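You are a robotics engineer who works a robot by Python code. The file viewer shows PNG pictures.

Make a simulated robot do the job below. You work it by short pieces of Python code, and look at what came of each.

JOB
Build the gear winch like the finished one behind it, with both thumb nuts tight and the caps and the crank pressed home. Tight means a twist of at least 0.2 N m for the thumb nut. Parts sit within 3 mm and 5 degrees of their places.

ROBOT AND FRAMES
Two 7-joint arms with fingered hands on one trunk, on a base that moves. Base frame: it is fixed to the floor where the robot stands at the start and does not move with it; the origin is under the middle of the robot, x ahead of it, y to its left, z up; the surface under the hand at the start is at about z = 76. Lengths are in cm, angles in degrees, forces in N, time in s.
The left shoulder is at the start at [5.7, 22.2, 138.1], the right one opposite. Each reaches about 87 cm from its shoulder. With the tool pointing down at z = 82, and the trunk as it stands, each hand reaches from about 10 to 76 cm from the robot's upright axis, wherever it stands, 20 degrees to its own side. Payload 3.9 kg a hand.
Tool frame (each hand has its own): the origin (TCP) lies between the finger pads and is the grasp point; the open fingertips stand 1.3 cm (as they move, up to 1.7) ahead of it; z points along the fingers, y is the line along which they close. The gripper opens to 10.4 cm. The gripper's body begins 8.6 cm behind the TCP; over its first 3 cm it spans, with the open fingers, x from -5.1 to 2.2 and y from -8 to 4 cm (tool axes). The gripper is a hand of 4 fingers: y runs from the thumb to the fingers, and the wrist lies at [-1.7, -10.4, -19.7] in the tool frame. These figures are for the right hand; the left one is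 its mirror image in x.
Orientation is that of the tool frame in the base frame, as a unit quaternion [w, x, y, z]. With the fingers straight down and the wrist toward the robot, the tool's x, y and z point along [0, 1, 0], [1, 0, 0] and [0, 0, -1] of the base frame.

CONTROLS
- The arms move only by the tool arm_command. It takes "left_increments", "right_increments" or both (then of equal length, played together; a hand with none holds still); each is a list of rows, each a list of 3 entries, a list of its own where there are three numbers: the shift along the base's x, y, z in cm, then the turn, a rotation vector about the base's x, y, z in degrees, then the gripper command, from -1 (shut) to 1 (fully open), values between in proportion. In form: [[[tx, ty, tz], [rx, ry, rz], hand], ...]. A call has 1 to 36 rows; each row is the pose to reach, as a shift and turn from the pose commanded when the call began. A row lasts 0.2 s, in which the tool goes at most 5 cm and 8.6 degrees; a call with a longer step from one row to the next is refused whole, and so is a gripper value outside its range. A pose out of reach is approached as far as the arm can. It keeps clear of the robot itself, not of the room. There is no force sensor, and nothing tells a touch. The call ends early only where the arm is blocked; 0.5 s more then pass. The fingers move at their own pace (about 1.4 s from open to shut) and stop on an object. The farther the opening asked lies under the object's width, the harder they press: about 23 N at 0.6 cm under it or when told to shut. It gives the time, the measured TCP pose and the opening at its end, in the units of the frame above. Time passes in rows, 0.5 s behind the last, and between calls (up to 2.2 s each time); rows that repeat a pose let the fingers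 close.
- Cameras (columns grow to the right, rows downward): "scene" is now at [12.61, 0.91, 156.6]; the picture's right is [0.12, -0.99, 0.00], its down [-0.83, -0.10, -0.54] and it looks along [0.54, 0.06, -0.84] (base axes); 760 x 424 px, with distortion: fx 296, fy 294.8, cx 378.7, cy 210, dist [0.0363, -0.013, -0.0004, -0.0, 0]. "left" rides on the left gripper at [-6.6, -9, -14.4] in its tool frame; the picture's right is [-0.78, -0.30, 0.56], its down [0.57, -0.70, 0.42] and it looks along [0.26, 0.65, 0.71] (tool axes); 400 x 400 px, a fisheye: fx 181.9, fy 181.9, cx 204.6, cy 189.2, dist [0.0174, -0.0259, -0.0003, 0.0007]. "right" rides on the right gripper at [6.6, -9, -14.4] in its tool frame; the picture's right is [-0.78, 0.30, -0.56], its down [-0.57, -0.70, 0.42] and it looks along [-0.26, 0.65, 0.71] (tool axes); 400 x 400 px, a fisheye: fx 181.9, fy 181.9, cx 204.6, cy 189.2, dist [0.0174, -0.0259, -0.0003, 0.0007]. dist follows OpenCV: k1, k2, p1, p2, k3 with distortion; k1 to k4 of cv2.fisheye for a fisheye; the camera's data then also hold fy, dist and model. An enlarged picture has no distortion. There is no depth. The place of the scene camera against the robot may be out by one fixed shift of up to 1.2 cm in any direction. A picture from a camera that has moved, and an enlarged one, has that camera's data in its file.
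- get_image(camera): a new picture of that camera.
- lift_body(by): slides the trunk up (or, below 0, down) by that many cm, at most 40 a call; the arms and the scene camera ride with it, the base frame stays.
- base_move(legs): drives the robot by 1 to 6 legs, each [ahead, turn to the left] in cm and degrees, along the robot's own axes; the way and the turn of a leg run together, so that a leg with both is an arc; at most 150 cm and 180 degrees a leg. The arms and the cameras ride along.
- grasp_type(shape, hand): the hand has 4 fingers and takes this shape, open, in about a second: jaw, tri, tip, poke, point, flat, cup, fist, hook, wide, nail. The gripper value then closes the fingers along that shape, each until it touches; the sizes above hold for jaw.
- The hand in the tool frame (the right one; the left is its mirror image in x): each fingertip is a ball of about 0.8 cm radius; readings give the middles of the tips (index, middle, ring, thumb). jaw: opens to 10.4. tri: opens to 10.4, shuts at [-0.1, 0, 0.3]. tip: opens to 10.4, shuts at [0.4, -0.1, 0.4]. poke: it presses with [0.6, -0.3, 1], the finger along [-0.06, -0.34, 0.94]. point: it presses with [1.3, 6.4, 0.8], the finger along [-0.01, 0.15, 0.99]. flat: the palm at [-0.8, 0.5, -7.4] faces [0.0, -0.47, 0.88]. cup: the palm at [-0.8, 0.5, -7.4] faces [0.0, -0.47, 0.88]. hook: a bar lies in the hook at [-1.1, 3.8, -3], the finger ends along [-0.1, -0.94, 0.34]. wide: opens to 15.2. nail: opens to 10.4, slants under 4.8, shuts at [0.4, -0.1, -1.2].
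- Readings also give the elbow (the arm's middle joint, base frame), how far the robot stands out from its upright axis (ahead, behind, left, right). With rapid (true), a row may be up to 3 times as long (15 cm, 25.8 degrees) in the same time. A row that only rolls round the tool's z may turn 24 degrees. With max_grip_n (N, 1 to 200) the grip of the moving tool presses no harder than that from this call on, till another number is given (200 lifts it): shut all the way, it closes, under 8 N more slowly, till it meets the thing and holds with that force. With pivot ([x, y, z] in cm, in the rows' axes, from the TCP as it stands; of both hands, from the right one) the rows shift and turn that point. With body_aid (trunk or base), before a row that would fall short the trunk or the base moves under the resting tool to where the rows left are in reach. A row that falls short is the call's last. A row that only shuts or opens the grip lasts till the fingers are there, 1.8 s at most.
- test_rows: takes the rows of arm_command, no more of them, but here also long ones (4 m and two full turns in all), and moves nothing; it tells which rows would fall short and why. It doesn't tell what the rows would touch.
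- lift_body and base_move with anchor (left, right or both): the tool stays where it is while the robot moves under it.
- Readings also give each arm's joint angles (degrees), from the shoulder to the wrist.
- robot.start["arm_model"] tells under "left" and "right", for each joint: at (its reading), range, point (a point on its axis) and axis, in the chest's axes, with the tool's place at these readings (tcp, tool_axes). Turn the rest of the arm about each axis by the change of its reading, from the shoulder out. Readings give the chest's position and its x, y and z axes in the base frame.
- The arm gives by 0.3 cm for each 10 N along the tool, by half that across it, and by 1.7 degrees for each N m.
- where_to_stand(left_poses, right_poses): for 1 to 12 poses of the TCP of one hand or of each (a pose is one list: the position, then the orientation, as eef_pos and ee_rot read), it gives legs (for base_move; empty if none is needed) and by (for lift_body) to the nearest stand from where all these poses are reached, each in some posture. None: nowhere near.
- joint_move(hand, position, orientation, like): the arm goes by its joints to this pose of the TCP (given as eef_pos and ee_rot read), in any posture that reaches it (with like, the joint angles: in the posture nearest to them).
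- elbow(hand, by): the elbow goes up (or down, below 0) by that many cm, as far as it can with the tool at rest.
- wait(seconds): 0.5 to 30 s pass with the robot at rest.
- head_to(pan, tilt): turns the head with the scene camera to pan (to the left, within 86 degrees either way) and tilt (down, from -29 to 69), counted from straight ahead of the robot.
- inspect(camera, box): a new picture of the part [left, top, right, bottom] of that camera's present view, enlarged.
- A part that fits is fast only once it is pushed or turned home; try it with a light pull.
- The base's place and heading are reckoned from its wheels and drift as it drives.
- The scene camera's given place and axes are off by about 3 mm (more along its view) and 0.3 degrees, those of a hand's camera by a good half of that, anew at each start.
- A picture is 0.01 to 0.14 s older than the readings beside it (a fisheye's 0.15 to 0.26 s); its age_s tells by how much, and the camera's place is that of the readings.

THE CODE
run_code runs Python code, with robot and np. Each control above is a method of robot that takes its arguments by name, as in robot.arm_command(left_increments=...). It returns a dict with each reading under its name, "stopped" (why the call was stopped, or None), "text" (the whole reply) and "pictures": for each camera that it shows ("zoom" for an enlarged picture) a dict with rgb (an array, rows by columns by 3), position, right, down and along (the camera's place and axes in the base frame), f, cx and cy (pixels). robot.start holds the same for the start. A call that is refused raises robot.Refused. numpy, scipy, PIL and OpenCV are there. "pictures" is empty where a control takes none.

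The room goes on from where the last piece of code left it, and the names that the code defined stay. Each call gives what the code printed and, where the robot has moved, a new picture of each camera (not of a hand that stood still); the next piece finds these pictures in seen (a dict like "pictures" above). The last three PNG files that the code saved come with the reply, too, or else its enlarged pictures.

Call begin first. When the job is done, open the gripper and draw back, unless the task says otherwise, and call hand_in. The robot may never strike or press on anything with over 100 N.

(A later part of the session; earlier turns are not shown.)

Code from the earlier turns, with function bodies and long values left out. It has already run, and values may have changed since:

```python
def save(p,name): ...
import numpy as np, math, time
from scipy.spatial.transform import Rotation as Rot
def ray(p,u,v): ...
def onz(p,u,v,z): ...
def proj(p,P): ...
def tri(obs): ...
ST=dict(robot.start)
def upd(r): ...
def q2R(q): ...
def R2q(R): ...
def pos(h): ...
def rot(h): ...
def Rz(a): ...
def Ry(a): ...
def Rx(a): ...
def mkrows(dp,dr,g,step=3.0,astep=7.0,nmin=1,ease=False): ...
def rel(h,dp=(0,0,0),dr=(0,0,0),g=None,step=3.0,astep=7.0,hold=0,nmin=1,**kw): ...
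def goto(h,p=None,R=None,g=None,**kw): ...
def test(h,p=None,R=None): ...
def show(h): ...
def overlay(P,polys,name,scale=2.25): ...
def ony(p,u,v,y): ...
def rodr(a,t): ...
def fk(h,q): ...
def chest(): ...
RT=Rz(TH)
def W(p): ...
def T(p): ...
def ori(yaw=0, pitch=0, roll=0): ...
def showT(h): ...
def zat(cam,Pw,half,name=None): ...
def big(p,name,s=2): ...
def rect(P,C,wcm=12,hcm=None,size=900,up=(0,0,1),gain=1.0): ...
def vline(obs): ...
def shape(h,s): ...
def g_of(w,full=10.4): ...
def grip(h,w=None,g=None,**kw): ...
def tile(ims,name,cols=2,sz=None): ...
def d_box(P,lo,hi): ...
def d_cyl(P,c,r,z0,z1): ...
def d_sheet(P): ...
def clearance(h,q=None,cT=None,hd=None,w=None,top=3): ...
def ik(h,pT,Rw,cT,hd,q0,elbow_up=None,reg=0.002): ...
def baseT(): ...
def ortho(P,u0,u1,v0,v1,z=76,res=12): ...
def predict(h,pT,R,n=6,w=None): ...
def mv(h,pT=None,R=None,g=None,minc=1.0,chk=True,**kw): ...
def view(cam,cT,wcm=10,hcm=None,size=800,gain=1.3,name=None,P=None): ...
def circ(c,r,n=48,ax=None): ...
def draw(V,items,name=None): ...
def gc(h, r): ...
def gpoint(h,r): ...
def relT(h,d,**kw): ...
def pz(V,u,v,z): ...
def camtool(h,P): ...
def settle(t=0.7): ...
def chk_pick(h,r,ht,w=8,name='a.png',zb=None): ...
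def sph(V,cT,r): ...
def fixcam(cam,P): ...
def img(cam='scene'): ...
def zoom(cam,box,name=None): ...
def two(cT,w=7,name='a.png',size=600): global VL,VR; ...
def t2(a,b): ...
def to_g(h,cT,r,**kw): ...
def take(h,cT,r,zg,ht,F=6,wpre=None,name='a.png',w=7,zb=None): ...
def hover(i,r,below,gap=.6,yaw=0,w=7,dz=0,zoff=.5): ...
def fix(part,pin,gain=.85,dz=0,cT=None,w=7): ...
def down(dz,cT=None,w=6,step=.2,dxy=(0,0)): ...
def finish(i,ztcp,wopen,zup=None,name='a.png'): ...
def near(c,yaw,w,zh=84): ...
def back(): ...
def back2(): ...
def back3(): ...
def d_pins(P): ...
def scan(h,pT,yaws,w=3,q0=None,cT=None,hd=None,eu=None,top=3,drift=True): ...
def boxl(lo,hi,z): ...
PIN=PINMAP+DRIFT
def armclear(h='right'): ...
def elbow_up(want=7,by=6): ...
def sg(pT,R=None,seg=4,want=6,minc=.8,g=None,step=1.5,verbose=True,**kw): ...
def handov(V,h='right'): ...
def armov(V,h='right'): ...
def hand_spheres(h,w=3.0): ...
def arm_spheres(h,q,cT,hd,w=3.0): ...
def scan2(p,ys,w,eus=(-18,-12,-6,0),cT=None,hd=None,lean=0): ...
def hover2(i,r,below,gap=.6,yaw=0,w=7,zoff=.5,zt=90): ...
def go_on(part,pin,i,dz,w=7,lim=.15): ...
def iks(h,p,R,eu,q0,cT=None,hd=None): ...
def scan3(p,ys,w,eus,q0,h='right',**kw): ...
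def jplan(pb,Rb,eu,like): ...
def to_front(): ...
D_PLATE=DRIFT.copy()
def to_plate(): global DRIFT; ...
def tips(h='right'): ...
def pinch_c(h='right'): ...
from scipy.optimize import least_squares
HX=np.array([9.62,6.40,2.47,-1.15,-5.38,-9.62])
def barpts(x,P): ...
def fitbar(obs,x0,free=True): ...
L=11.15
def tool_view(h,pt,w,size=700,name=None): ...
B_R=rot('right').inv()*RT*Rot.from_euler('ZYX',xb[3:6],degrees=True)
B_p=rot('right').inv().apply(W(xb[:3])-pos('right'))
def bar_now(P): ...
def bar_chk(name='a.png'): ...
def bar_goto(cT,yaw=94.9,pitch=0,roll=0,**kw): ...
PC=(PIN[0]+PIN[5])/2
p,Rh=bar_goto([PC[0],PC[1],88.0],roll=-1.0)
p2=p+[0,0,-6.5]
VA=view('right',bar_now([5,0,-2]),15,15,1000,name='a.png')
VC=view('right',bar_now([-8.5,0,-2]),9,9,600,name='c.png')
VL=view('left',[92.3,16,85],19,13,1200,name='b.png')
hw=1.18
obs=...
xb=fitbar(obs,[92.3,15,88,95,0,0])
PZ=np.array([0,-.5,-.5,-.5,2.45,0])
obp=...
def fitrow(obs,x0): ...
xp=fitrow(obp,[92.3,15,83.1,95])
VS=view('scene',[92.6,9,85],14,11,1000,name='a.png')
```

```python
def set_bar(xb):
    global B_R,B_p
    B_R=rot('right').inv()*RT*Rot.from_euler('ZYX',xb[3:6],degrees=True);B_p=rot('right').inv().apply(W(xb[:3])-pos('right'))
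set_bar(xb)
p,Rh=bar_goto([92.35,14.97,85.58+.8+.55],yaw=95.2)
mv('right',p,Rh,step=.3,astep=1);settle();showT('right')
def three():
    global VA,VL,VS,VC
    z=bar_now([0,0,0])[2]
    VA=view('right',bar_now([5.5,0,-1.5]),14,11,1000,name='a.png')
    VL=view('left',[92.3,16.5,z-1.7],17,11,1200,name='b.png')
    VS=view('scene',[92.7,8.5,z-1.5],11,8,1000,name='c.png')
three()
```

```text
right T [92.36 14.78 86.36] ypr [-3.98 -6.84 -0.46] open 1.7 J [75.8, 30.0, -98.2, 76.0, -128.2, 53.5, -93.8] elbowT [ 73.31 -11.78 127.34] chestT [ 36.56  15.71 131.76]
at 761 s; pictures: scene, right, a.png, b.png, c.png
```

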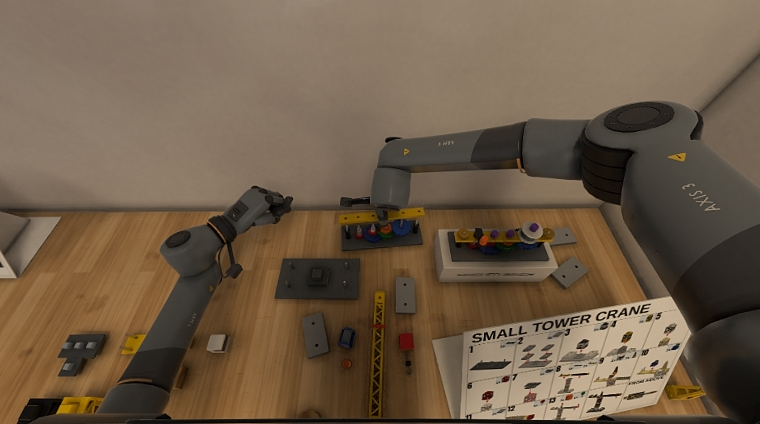

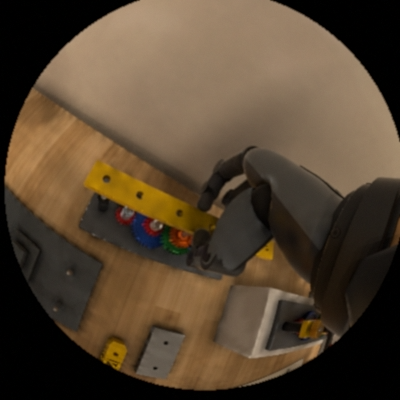

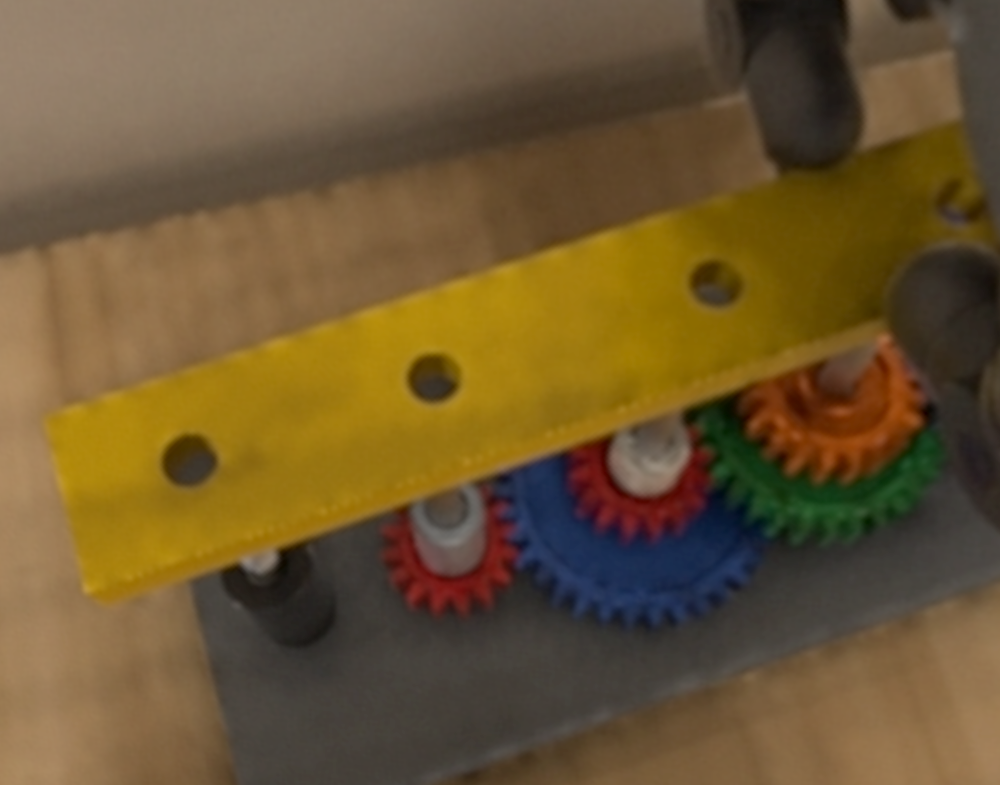

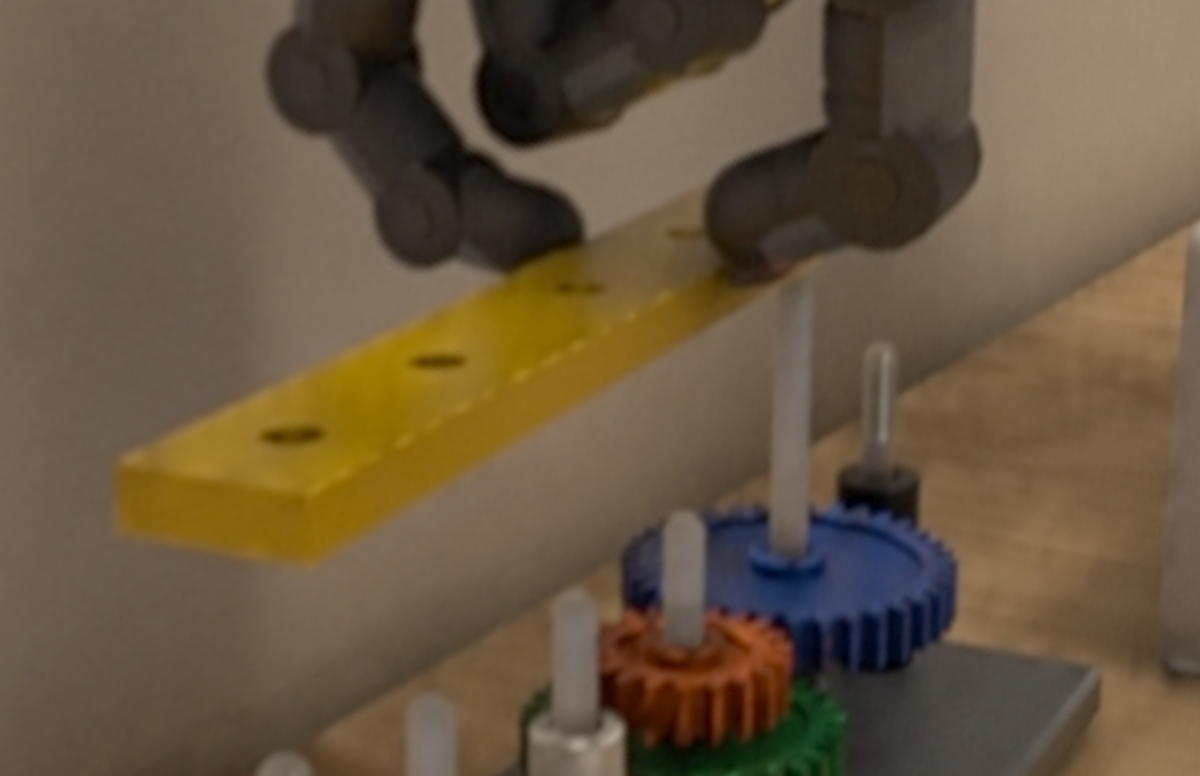

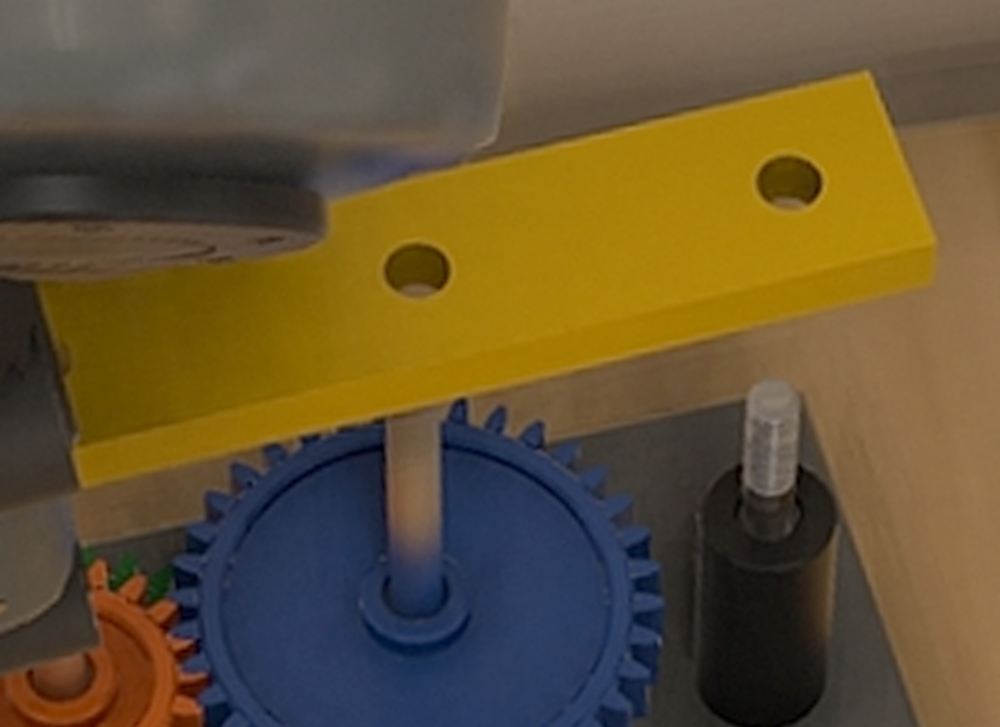

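```python
def joint(ob,op,xb0,xp0,S=None):
    # unknown: bar(6), row(4), scene shift(2)
    def res(x):
        r=[]
        for V,P,px in ob:
            q=np.ravel(proj(V,W(barpts(x[:6],np.array(P,float)))))+(x[10:12] if V is VS else 0);r+=list((q-px)*(1.5 if V is VS else 1))
        for V,P,px in op:
            q=np.ravel(proj(V,W(barpts(np.r_[x[6:10],0,0],np.array(P,float)))))+(x[10:12] if V is VS else 0);r+=list((q-px)*(1.5 if V is VS else 1))
        return r+list(x[10:12]*1e-3)
    s=least_squares(res,np.r_[xb0,xp0[:4],0,0]);x=s.x;print('bar',x[:6].round(2),'row',x[6:10].round(2),'sh',x[10:].round(0),'rms',np.sqrt(np.mean(s.fun**2)).round(2));print(np.round(s.fun).astype(int))
    xb=x[:6];xp=np.r_[x[6:10],0,0]
    for i in (0,4,5): print(i,'pin-hole',(barpts(xp,[HX[i],0,PZ[i]])-barpts(xb,[HX[i],0,-.8])).round(2))
    return xb,xp
ob=[(VA,[HX[0],0,0],(189,460)),(VA,[HX[1],0,0],(434,377)),(VA,[HX[2],0,0],(715,283)),(VA,[HX[3],0,0],(958,198)),(VA,[L,-hw,0],(46,417)),(VA,[L,hw,-.8],(106,602)),(VA,[L,hw,0],(85,592)),
(VL,[HX[0],0,0],(293,435)),(VL,[HX[1],0,0],(439,360)),(VL,[HX[2],0,0],(580,288)),(VL,[L,-hw,0],(117,463)),(VL,[L,-hw,-.8],(119,531)),(VL,[L,hw,0],(307,497)),(VL,[L,hw,-.8],(308,566)),
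(VS,[HX[4],0,0],(417,270)),(VS,[HX[5],0,0],(790,182)),(VS,[-L,-hw,0],(868,70)),(VS,[-L,hw,0],(936,240)),(VS,[-L,hw,-.8],(933,279))]
op=[(VA,[HX[1],0,-2.5],(447,510)),(VA,[HX[2],0,-2.5],(650,452)),(VA,[HX[0],0,-2.5],(267,574)),
(VL,[HX[0],0,0],(285,760)),(VL,[HX[1],0,-.5],(431,700)),(VL,[HX[2],0,-.5],(575,594)),(VL,[HX[3],0,-.5],(684,514)),(VL,[HX[5],0,0],(880,345)),(VL,[HX[4],0,-2.5],(788,555)),
(VS,[HX[5],0,0],(772,399)),(VS,[HX[4],0,-2.5],(415,598)),(VS,[HX[5],0,-2.5],(770,515)),(VS,[HX[3],0,-2.5],(62,679))]
xb,xp=joint(ob,op,xb,xp)
```

```text
bar [92.48 14.96 86.93 97.19 -0.79 -1.28] row [92.34 15.   83.13 95.58] sh [16. -7.] rms 5.04
[ -1   1  -2   3  -2   4  -3   8  -1  -1   2   2   5  -1  -3   1  -7   5  -8   8   2  -6   3  -4   1  -4   1  -1 -14   2 -17   2  14  -3  13  -3  10  -1  -1
   3   4  -6   2  -4   5   0   2  -3   0   0  -1   2  -2   5  -2  -4   3   0   1   0  -4   4  -4   0   0   0]
0 pin-hole [ 0.12  0.06 -3.14]
4 pin-hole [-0.3   0.02 -0.48]
5 pin-hole [-0.42  0.   -2.87]
at 761 s; pictures: none, as the robot has not moved
```

```python
def subst(ob,L0,L5,h2,th=.8):
    o=[]
    for V,P,px in ob:
        P=list(P)
        if P[0]==L:P[0]=L0
        if P[0]==-L:P[0]=-L5
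        if P[1]!=0:P[1]=np.sign(P[1])*h2
        if P[2]==-.8:P[2]=-th
        o.append((V,P,px))
    return o
def res(x):
    r=[]
    for V,P,px in subst(ob,*x[12:16]):
        q=np.ravel(proj(V,W(barpts(x[:6],np.array(P,float)))))+(x[10:12] if V is VS else 0);r+=list((q-px)*(1.5 if V is VS else 1))
    for V,P,px in op:
        q=np.ravel(proj(V,W(barpts(np.r_[x[6:10],0,0],np.array(P,float)))))+(x[10:12] if V is VS else 0);r+=list((q-px)*(1.5 if V is VS else 1))
    return r
s=least_squares(res,np.r_[xb,xp[:4],0,0,L,L,hw,.8]);print(s.x.round(2),np.round(s.fun).astype(int),np.sqrt(np.mean(s.fun**2)))
DIM=s.x[12:16]
xb,xp=joint(subst(ob,*DIM),op,xb,xp)
```

```text
[92.42 14.92 87.03 96.8  -0.13 -0.32 92.33 15.05 83.15 95.64 20.71 -7.07 11.21 10.91  1.19  0.78] [ 2  0  1  3  2  3  5  7 -2 -1  0  3  2  0 -2  1 -5  3 -4  2  0 -1  1 -1 -2 -2 -1 -1  0 -1  0 -2  2 -1  0 -1 -1  1 -3  4  2 -5  0 -3  4  0  1 -3 -1  0 -2  2 -3
  4 -3 -5  4  0  2  0 -3  4 -3  0] 2.5043791561375097
bar [92.42 14.92 87.03 96.8  -0.13 -0.32] row [92.33 15.05 83.15 95.64] sh [21. -7.] rms 2.47
[ 2  0  1  3  2  3  5  7 -2 -1  0  3  2  0 -2  1 -5  3 -4  2  0 -1  1 -1 -2 -2 -1 -1  0 -1  0 -2  2 -1  0 -1 -1  1 -3  4  2 -5  0 -3  4  0  1 -3 -1  0 -2  2 -3
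  4 -3 -5  4  0  2  0 -3  4 -3  0  0  0]
0 pin-hole [ 0.1   0.15 -3.11]
4 pin-hole [-0.21  0.12 -0.62]
5 pin-hole [-0.29  0.11 -3.06]
at 761 s; pictures: none, as the robot has not moved
```

```python
def align(xb,xp,dz=0,gain=1.0):
    set_bar(xb)
    p,Rh=bar_goto([xp[0],xp[1],xb[2]+dz],yaw=xp[3])
    p0=T(pos('right'));R0=rot('right');dp=(p-p0)*[gain,gain,1];dr=(Rh*R0.inv()).as_rotvec(degrees=True)*gain
    print('cmd',dp,dr);rel('right',W(dp),dr,step=.15,astep=.5,nmin=2);settle()
    print('did',T(pos('right'))-p0,(rot('right')*R0.inv()).as_rotvec(degrees=True))
align(xb,xp,dz=-.25,gain=.9);three()
```

```text
cmd [-0.09  0.12 -0.25] [-0.19  0.24 -1.04]
did [-0.04  0.17 -0.33] [-0.64  0.37 -0.94]
at 763 s; pictures: scene, right, a.png, b.png, c.png
```

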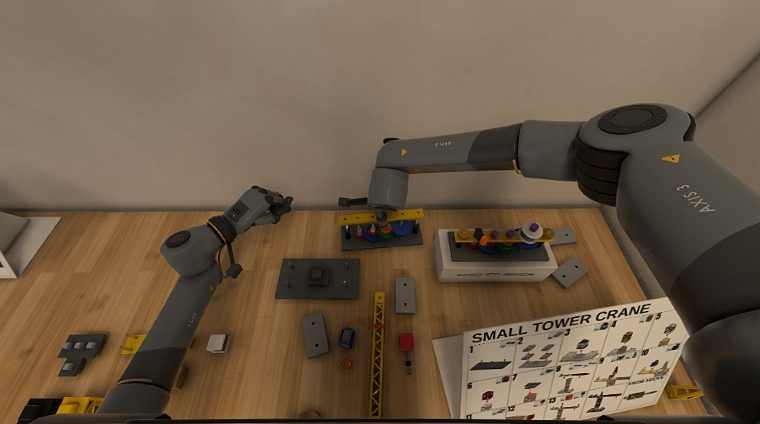

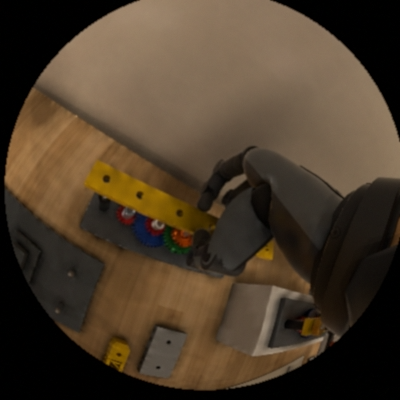

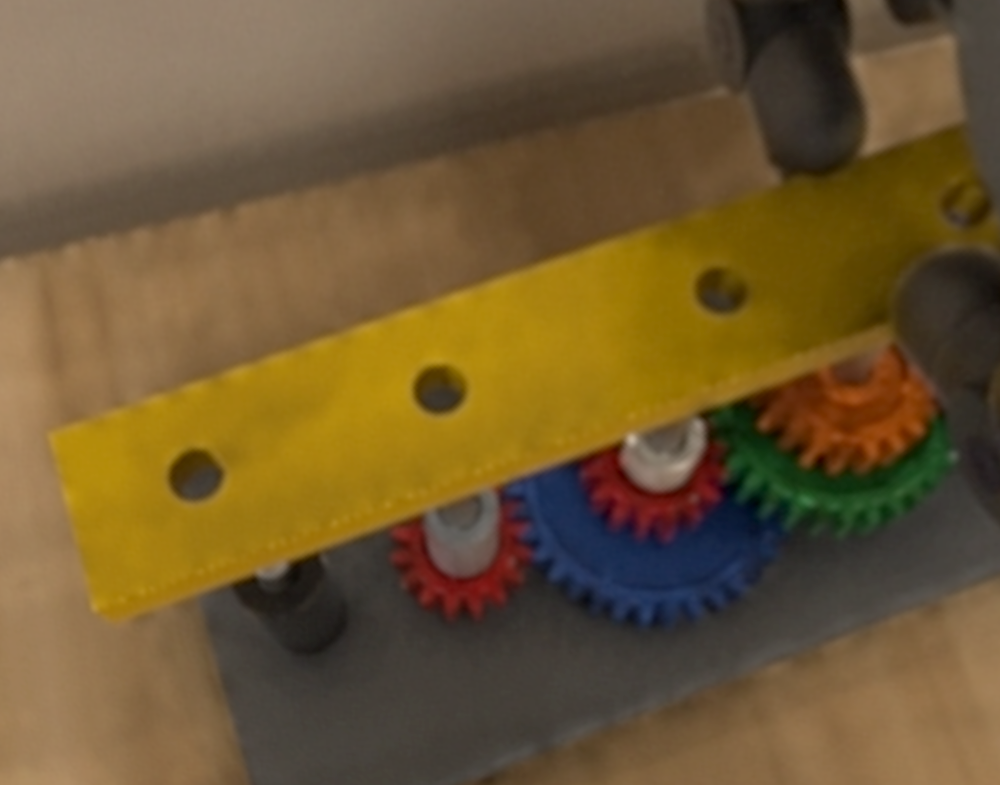

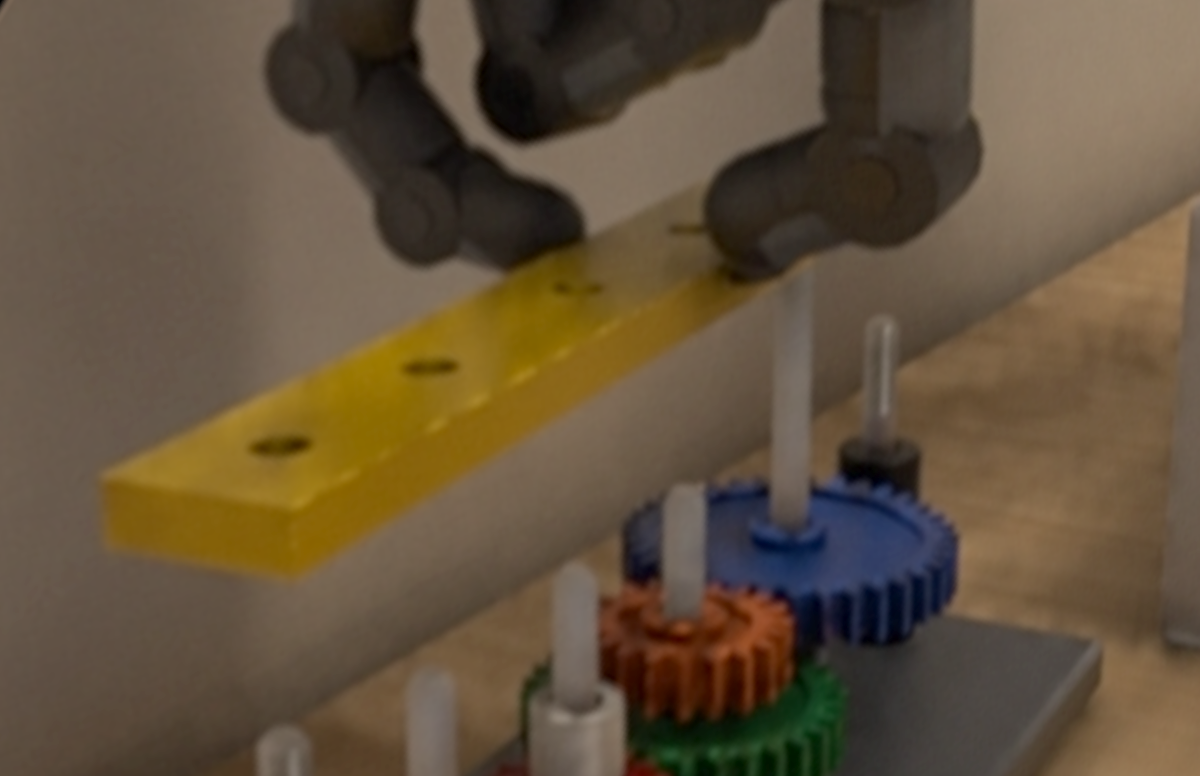

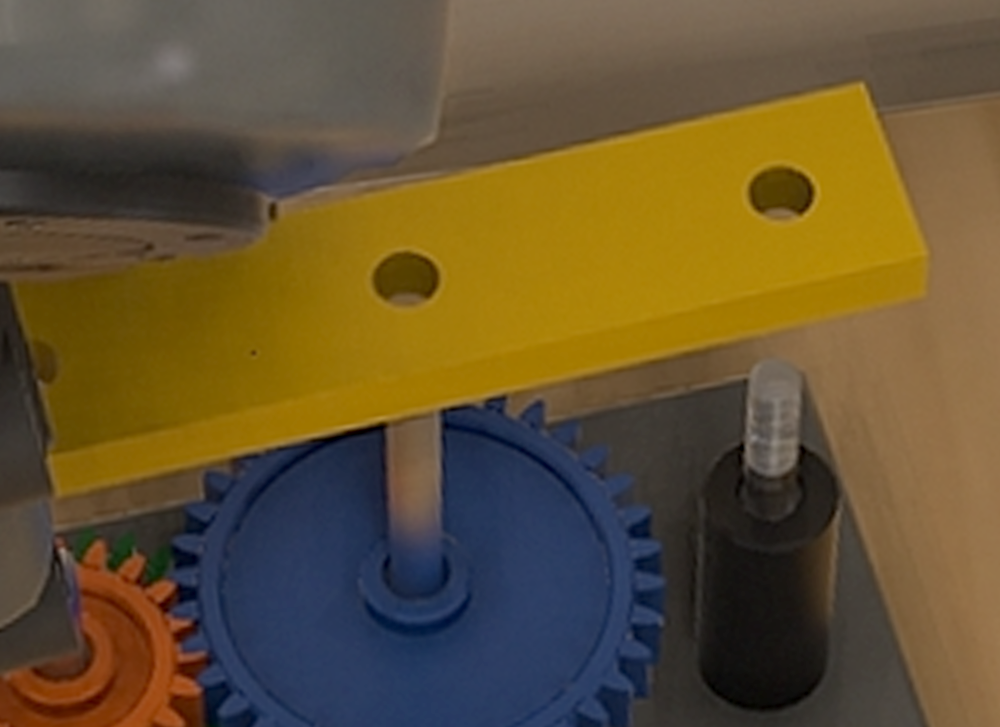

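```python
ob=[(VA,[HX[0],0,0],(196,474)),(VA,[HX[1],0,0],(440,388)),(VA,[HX[2],0,0],(721,290)),(VA,[HX[3],0,0],(965,203)),(VA,[L,-hw,0],(50,433)),(VA,[L,hw,-.8],(114,618)),(VA,[L,hw,0],(93,608)),
(VL,[HX[0],0,0],(281,445)),(VL,[HX[1],0,0],(430,367)),(VL,[HX[2],0,0],(576,288)),(VL,[L,-hw,0],(102,477)),(VL,[L,-hw,-.8],(105,545)),(VL,[L,hw,0],(293,512)),(VL,[L,hw,-.8],(294,578)),
(VS,[HX[4],0,0],(406,279)),(VS,[HX[5],0,0],(781,193)),(VS,[-L,-hw,0],(862,82)),(VS,[-L,hw,0],(927,254)),(VS,[-L,hw,-.8],(925,293))]
op=[(VA,[HX[1],0,-2.5],(461,512)),(VA,[HX[2],0,-2.5],(666,441)),(VA,[HX[0],0,-2.5],(279,582)),
(VL,[HX[0],0,0],(285,733)),(VL,[HX[1],0,-.5],(432,673)),(VL,[HX[2],0,-.5],(576,567)),(VL,[HX[3],0,-.5],(685,487)),(VL,[HX[5],0,0],(881,318)),(VL,[HX[4],0,-2.5],(789,528)),
(VS,[HX[5],0,0],(774,379)),(VS,[HX[4],0,-2.5],(416,579)),(VS,[HX[5],0,-2.5],(771,497)),(VS,[HX[3],0,-2.5],(63,659))]
xb,xp=joint(subst(ob,*DIM),op,xb,xp)
```

```text
bar [92.22 15.09 86.73 95.9   0.44 -0.21] row [92.25 15.04 83.15 95.65] sh [ 20. -13.] rms 3.67
[-5 -4 -4 -4 -2 -4  0 -3 -7 -5 -6 -2 -4 -4  4  4  2  2  3  3  6  0  7  0  2  0  4  5 -1  1  1  0  2 -1  0 -1 -1  1 -7 -3 -2 -7 -4 -9  9  2  5 -1  3  2  2  3  1
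  5  1 -4  4 -1  1 -1 -1  0 -6  1  0  0]
0 pin-hole [ 0.07 -0.04 -2.71]
4 pin-hole [ 0.01 -0.04 -0.37]
5 pin-hole [-0.01 -0.05 -2.86]
at 763 s; pictures: none, as the robot has not moved
```

```python
set_bar(xb)
p0=T(pos('right'));relT('right',[0.0,-.03,-1.1],step=.15);settle();print(T(pos('right'))-p0,ST['right_opening']);three()
```

```text
[-0.08 -0.02 -1.01] 1.7
at 766 s; pictures: scene, right, a.png, b.png, c.png
```

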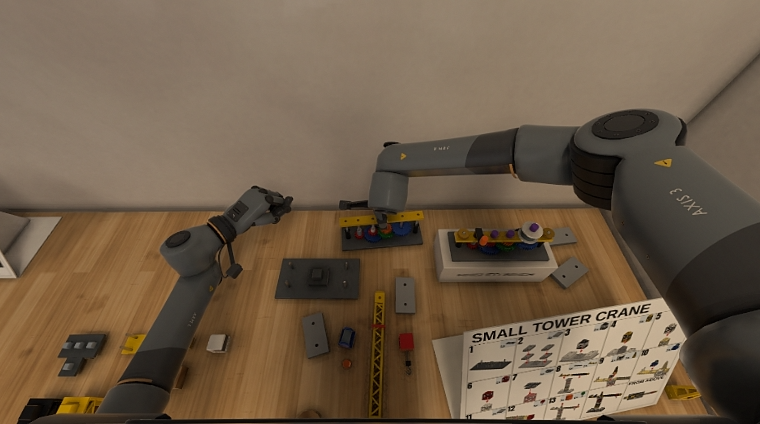

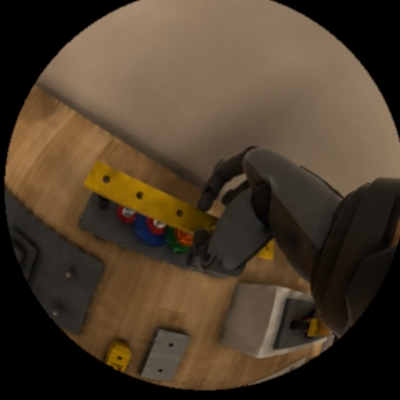

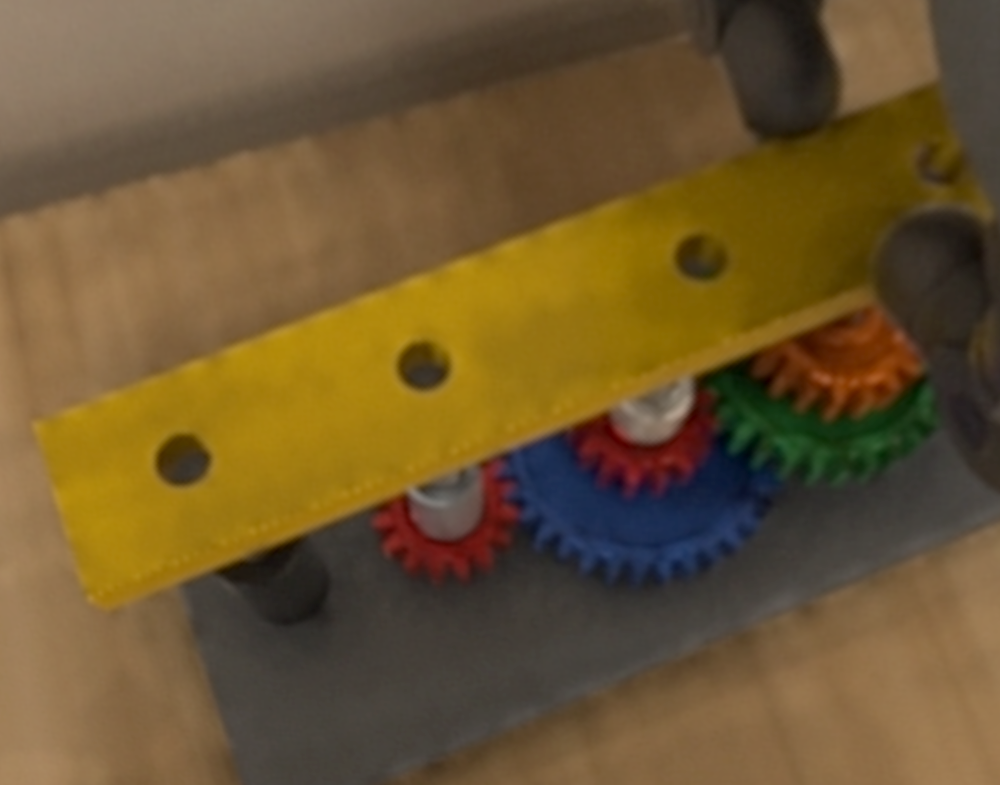

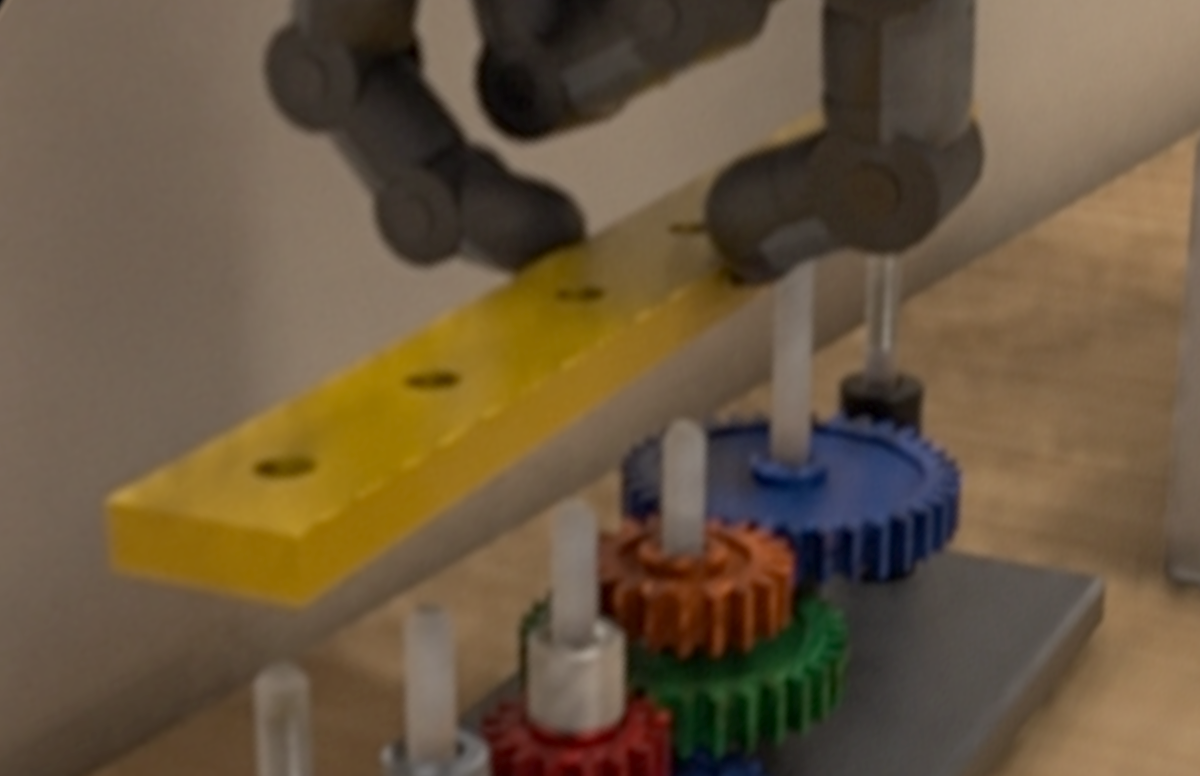

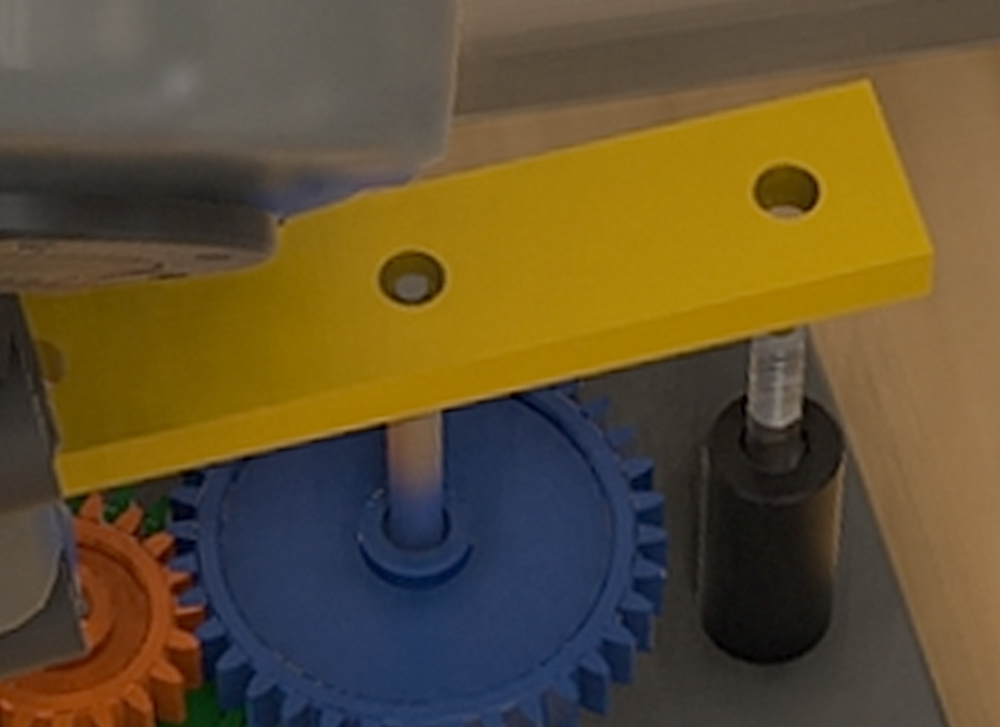

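```python
p0=T(pos('right'));relT('right',[0.03,0,-1.0],step=.15);settle();print(T(pos('right'))-p0,ST['right_opening']);three()
```

```text
[ 0.12  0.13 -1.26] 1.7
at 768 s; pictures: scene, right, a.png, b.png, c.png
```

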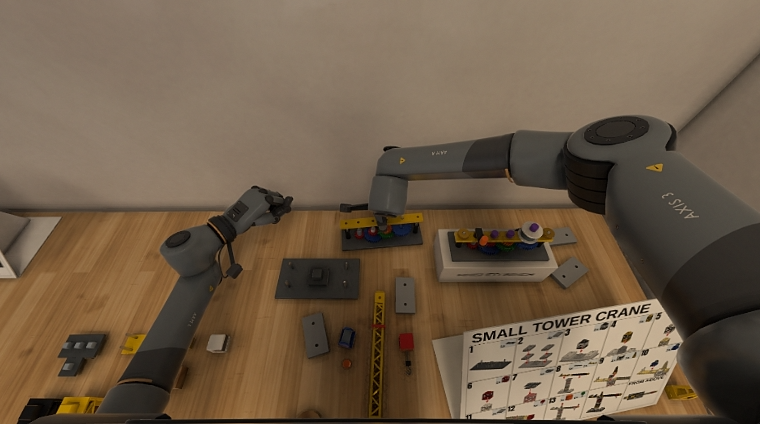

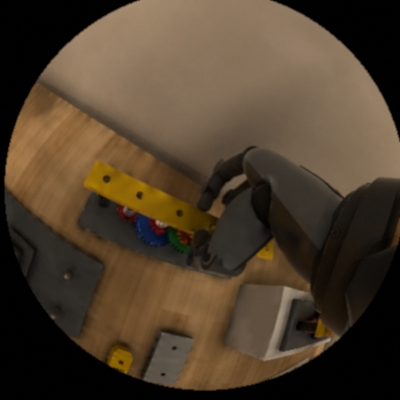

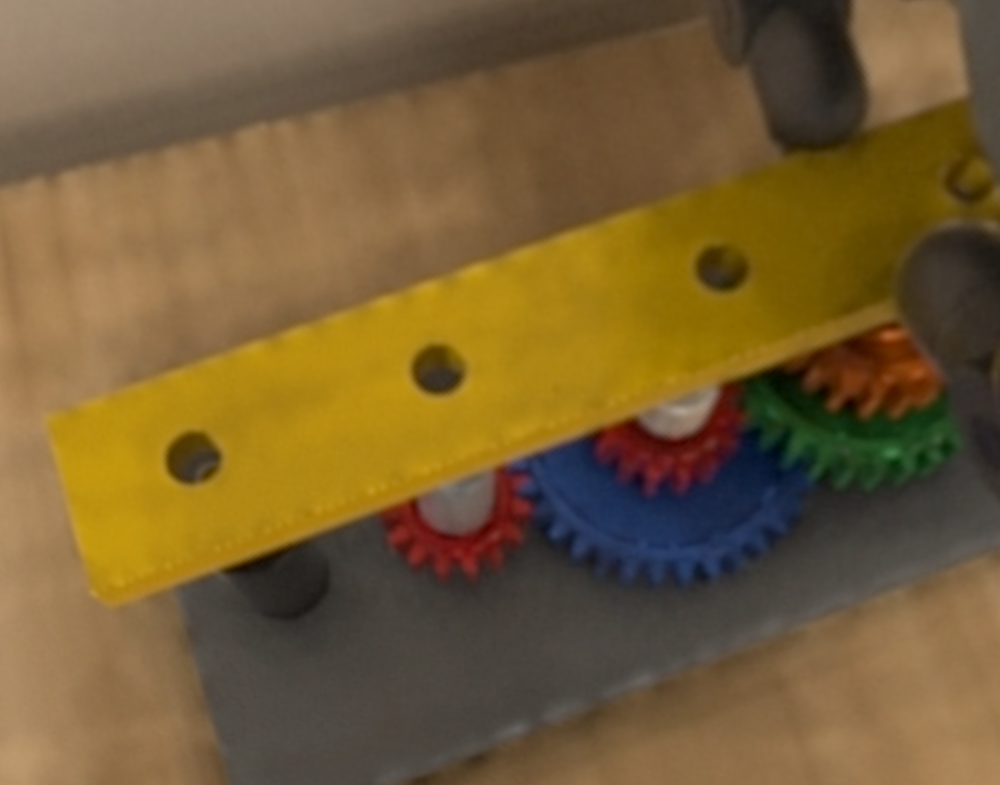

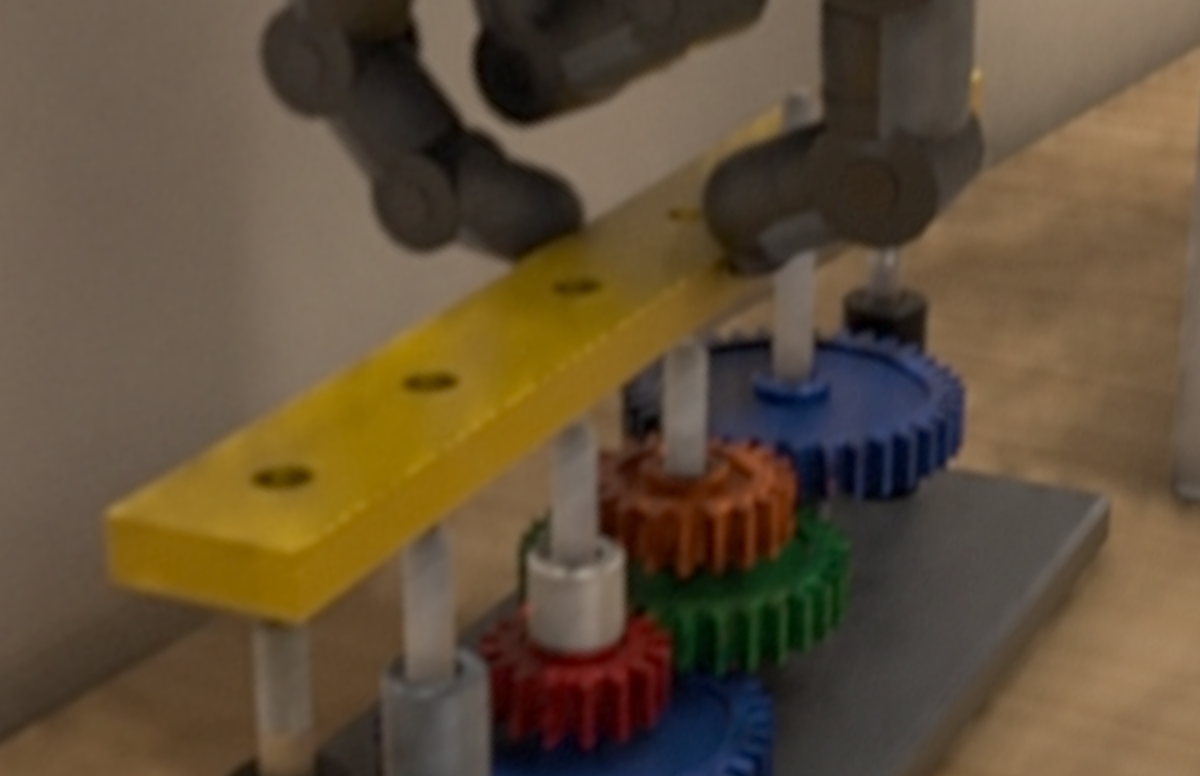

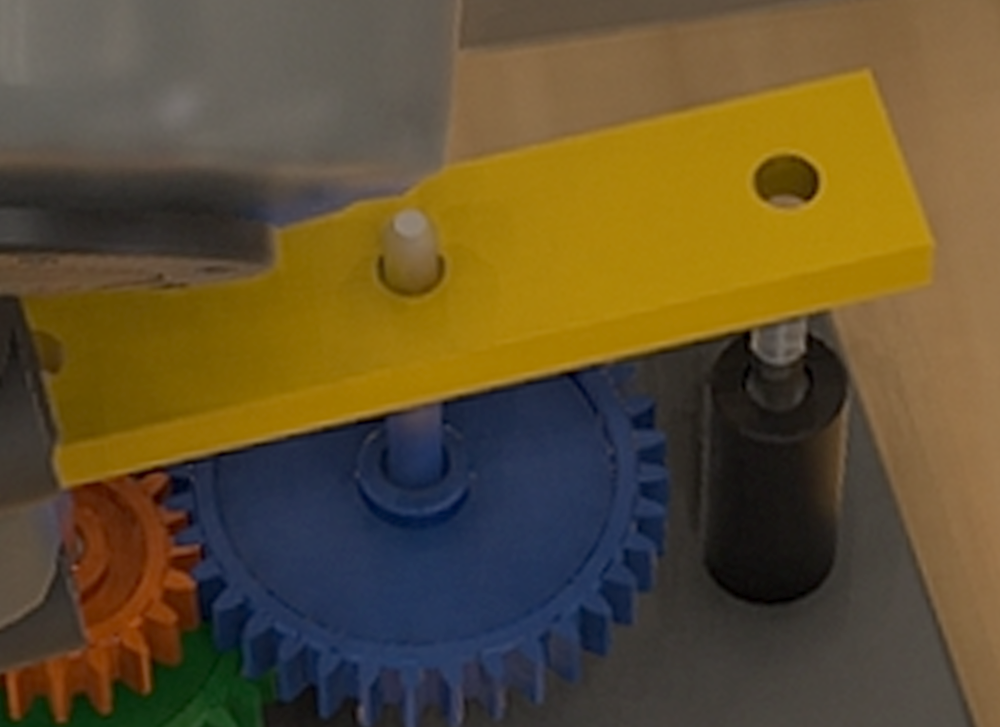

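```python
p0=T(pos('right'));relT('right',[0.0,-.02,-1.0],step=.15);settle();print(T(pos('right'))-p0,ST['right_opening']);three()
```

```text
[-0.2  -0.16 -0.78] 1.71
at 770 s; pictures: scene, right, a.png, b.png, c.png
```

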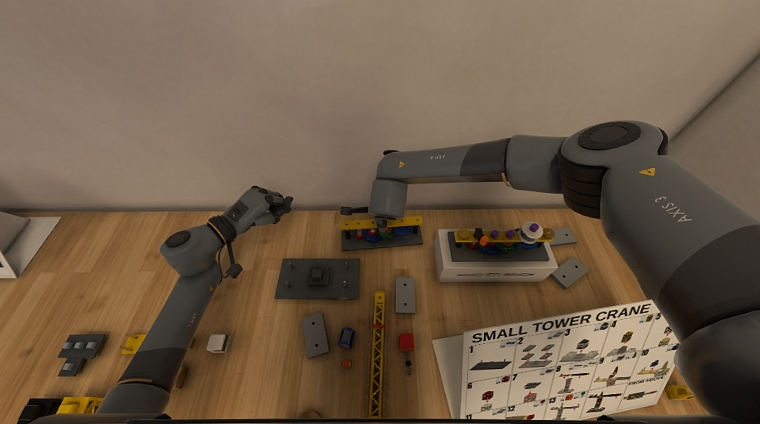

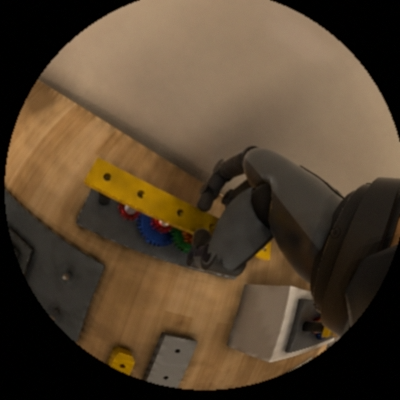

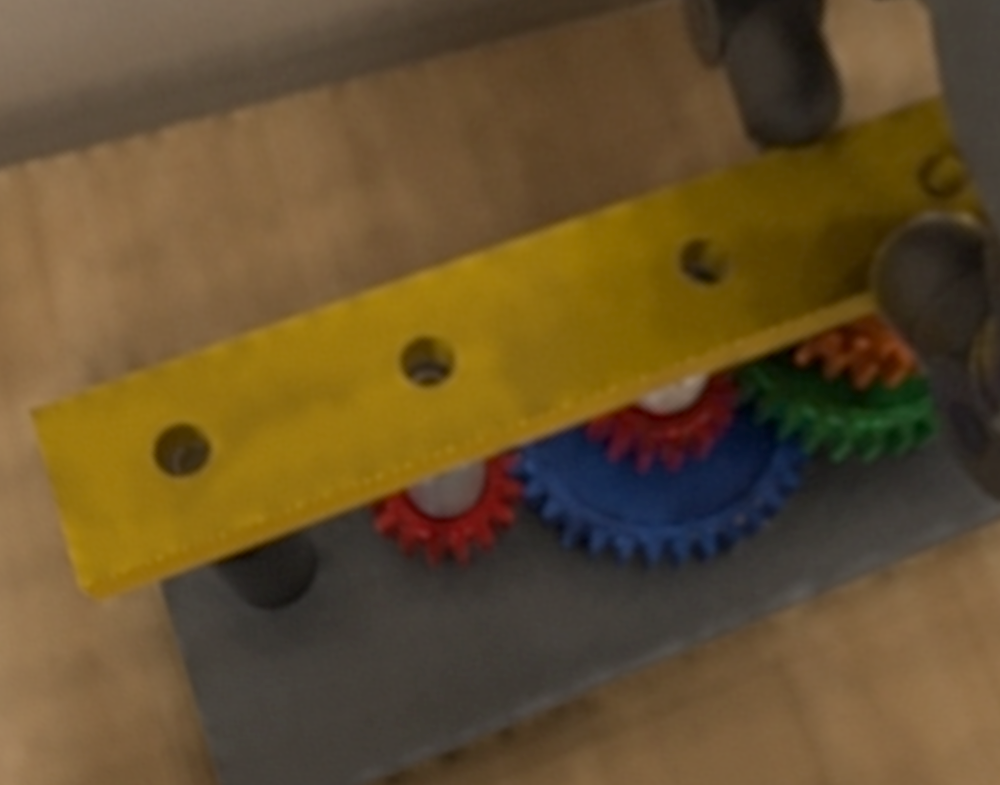

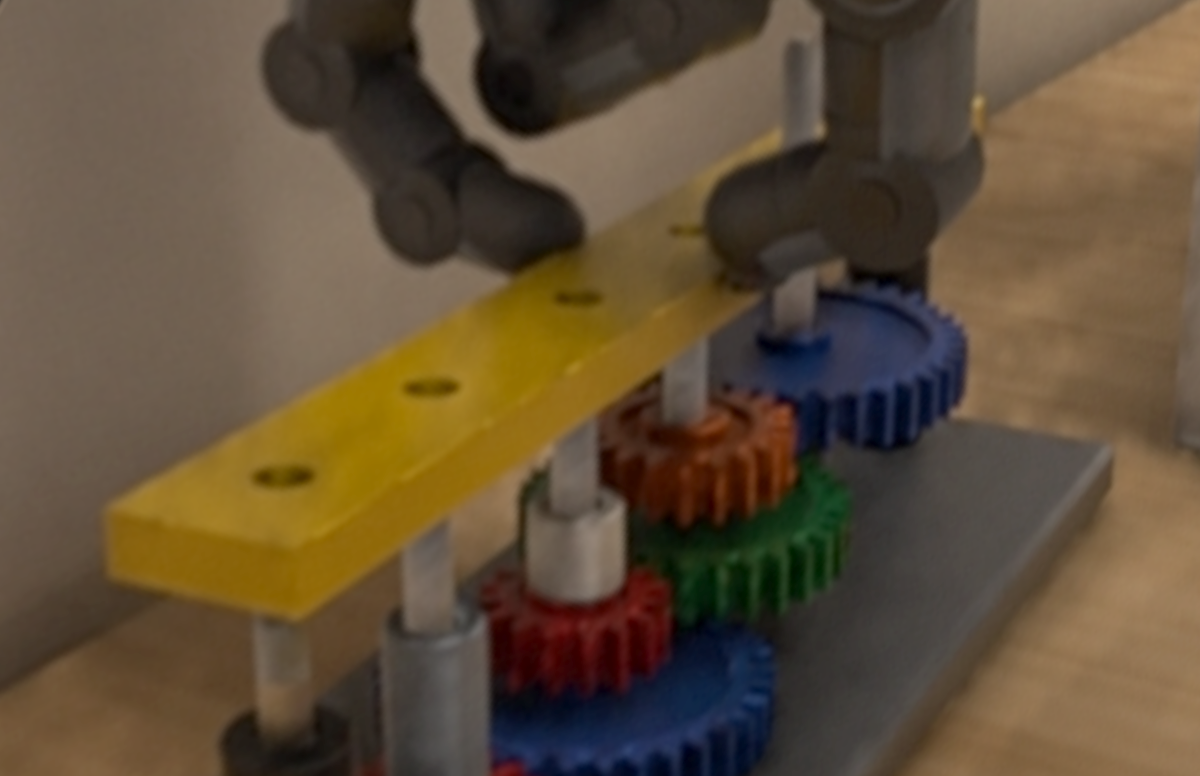

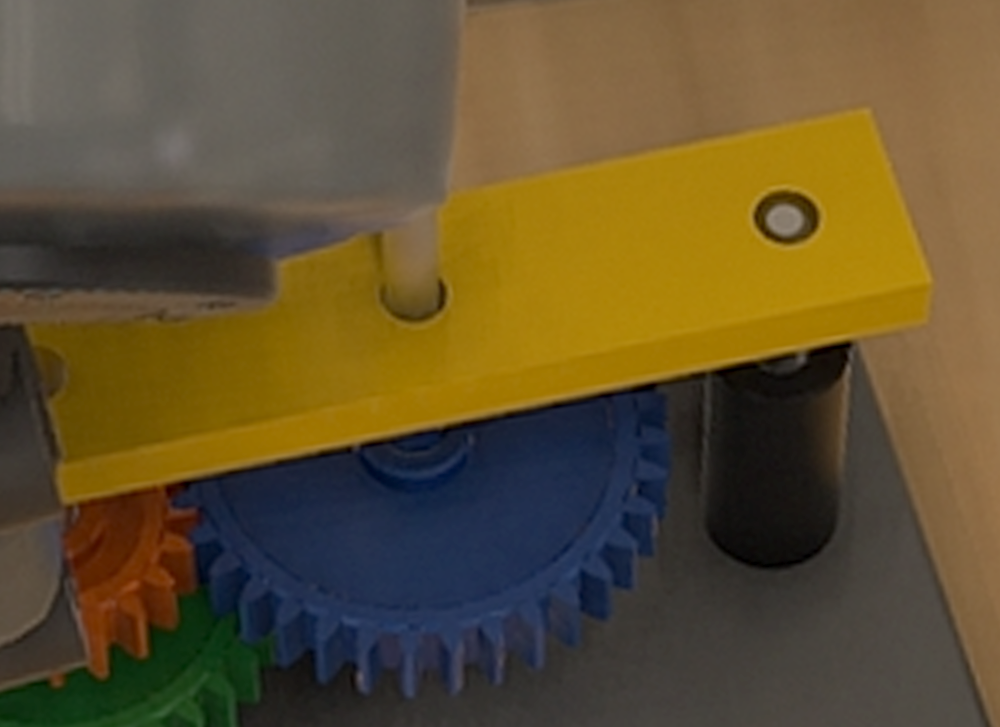

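```python
p0=T(pos('right'));relT('right',[0.06,.04,-1.2],step=.15);settle();print(T(pos('right'))-p0,ST['right_opening'],bar_now([0,0,0]));three()
```

```text
[ 0.21  0.03 -1.27] 1.72 [92.26 15.07 82.41]
at 773 s; pictures: scene, right, a.png, b.png, c.png
```

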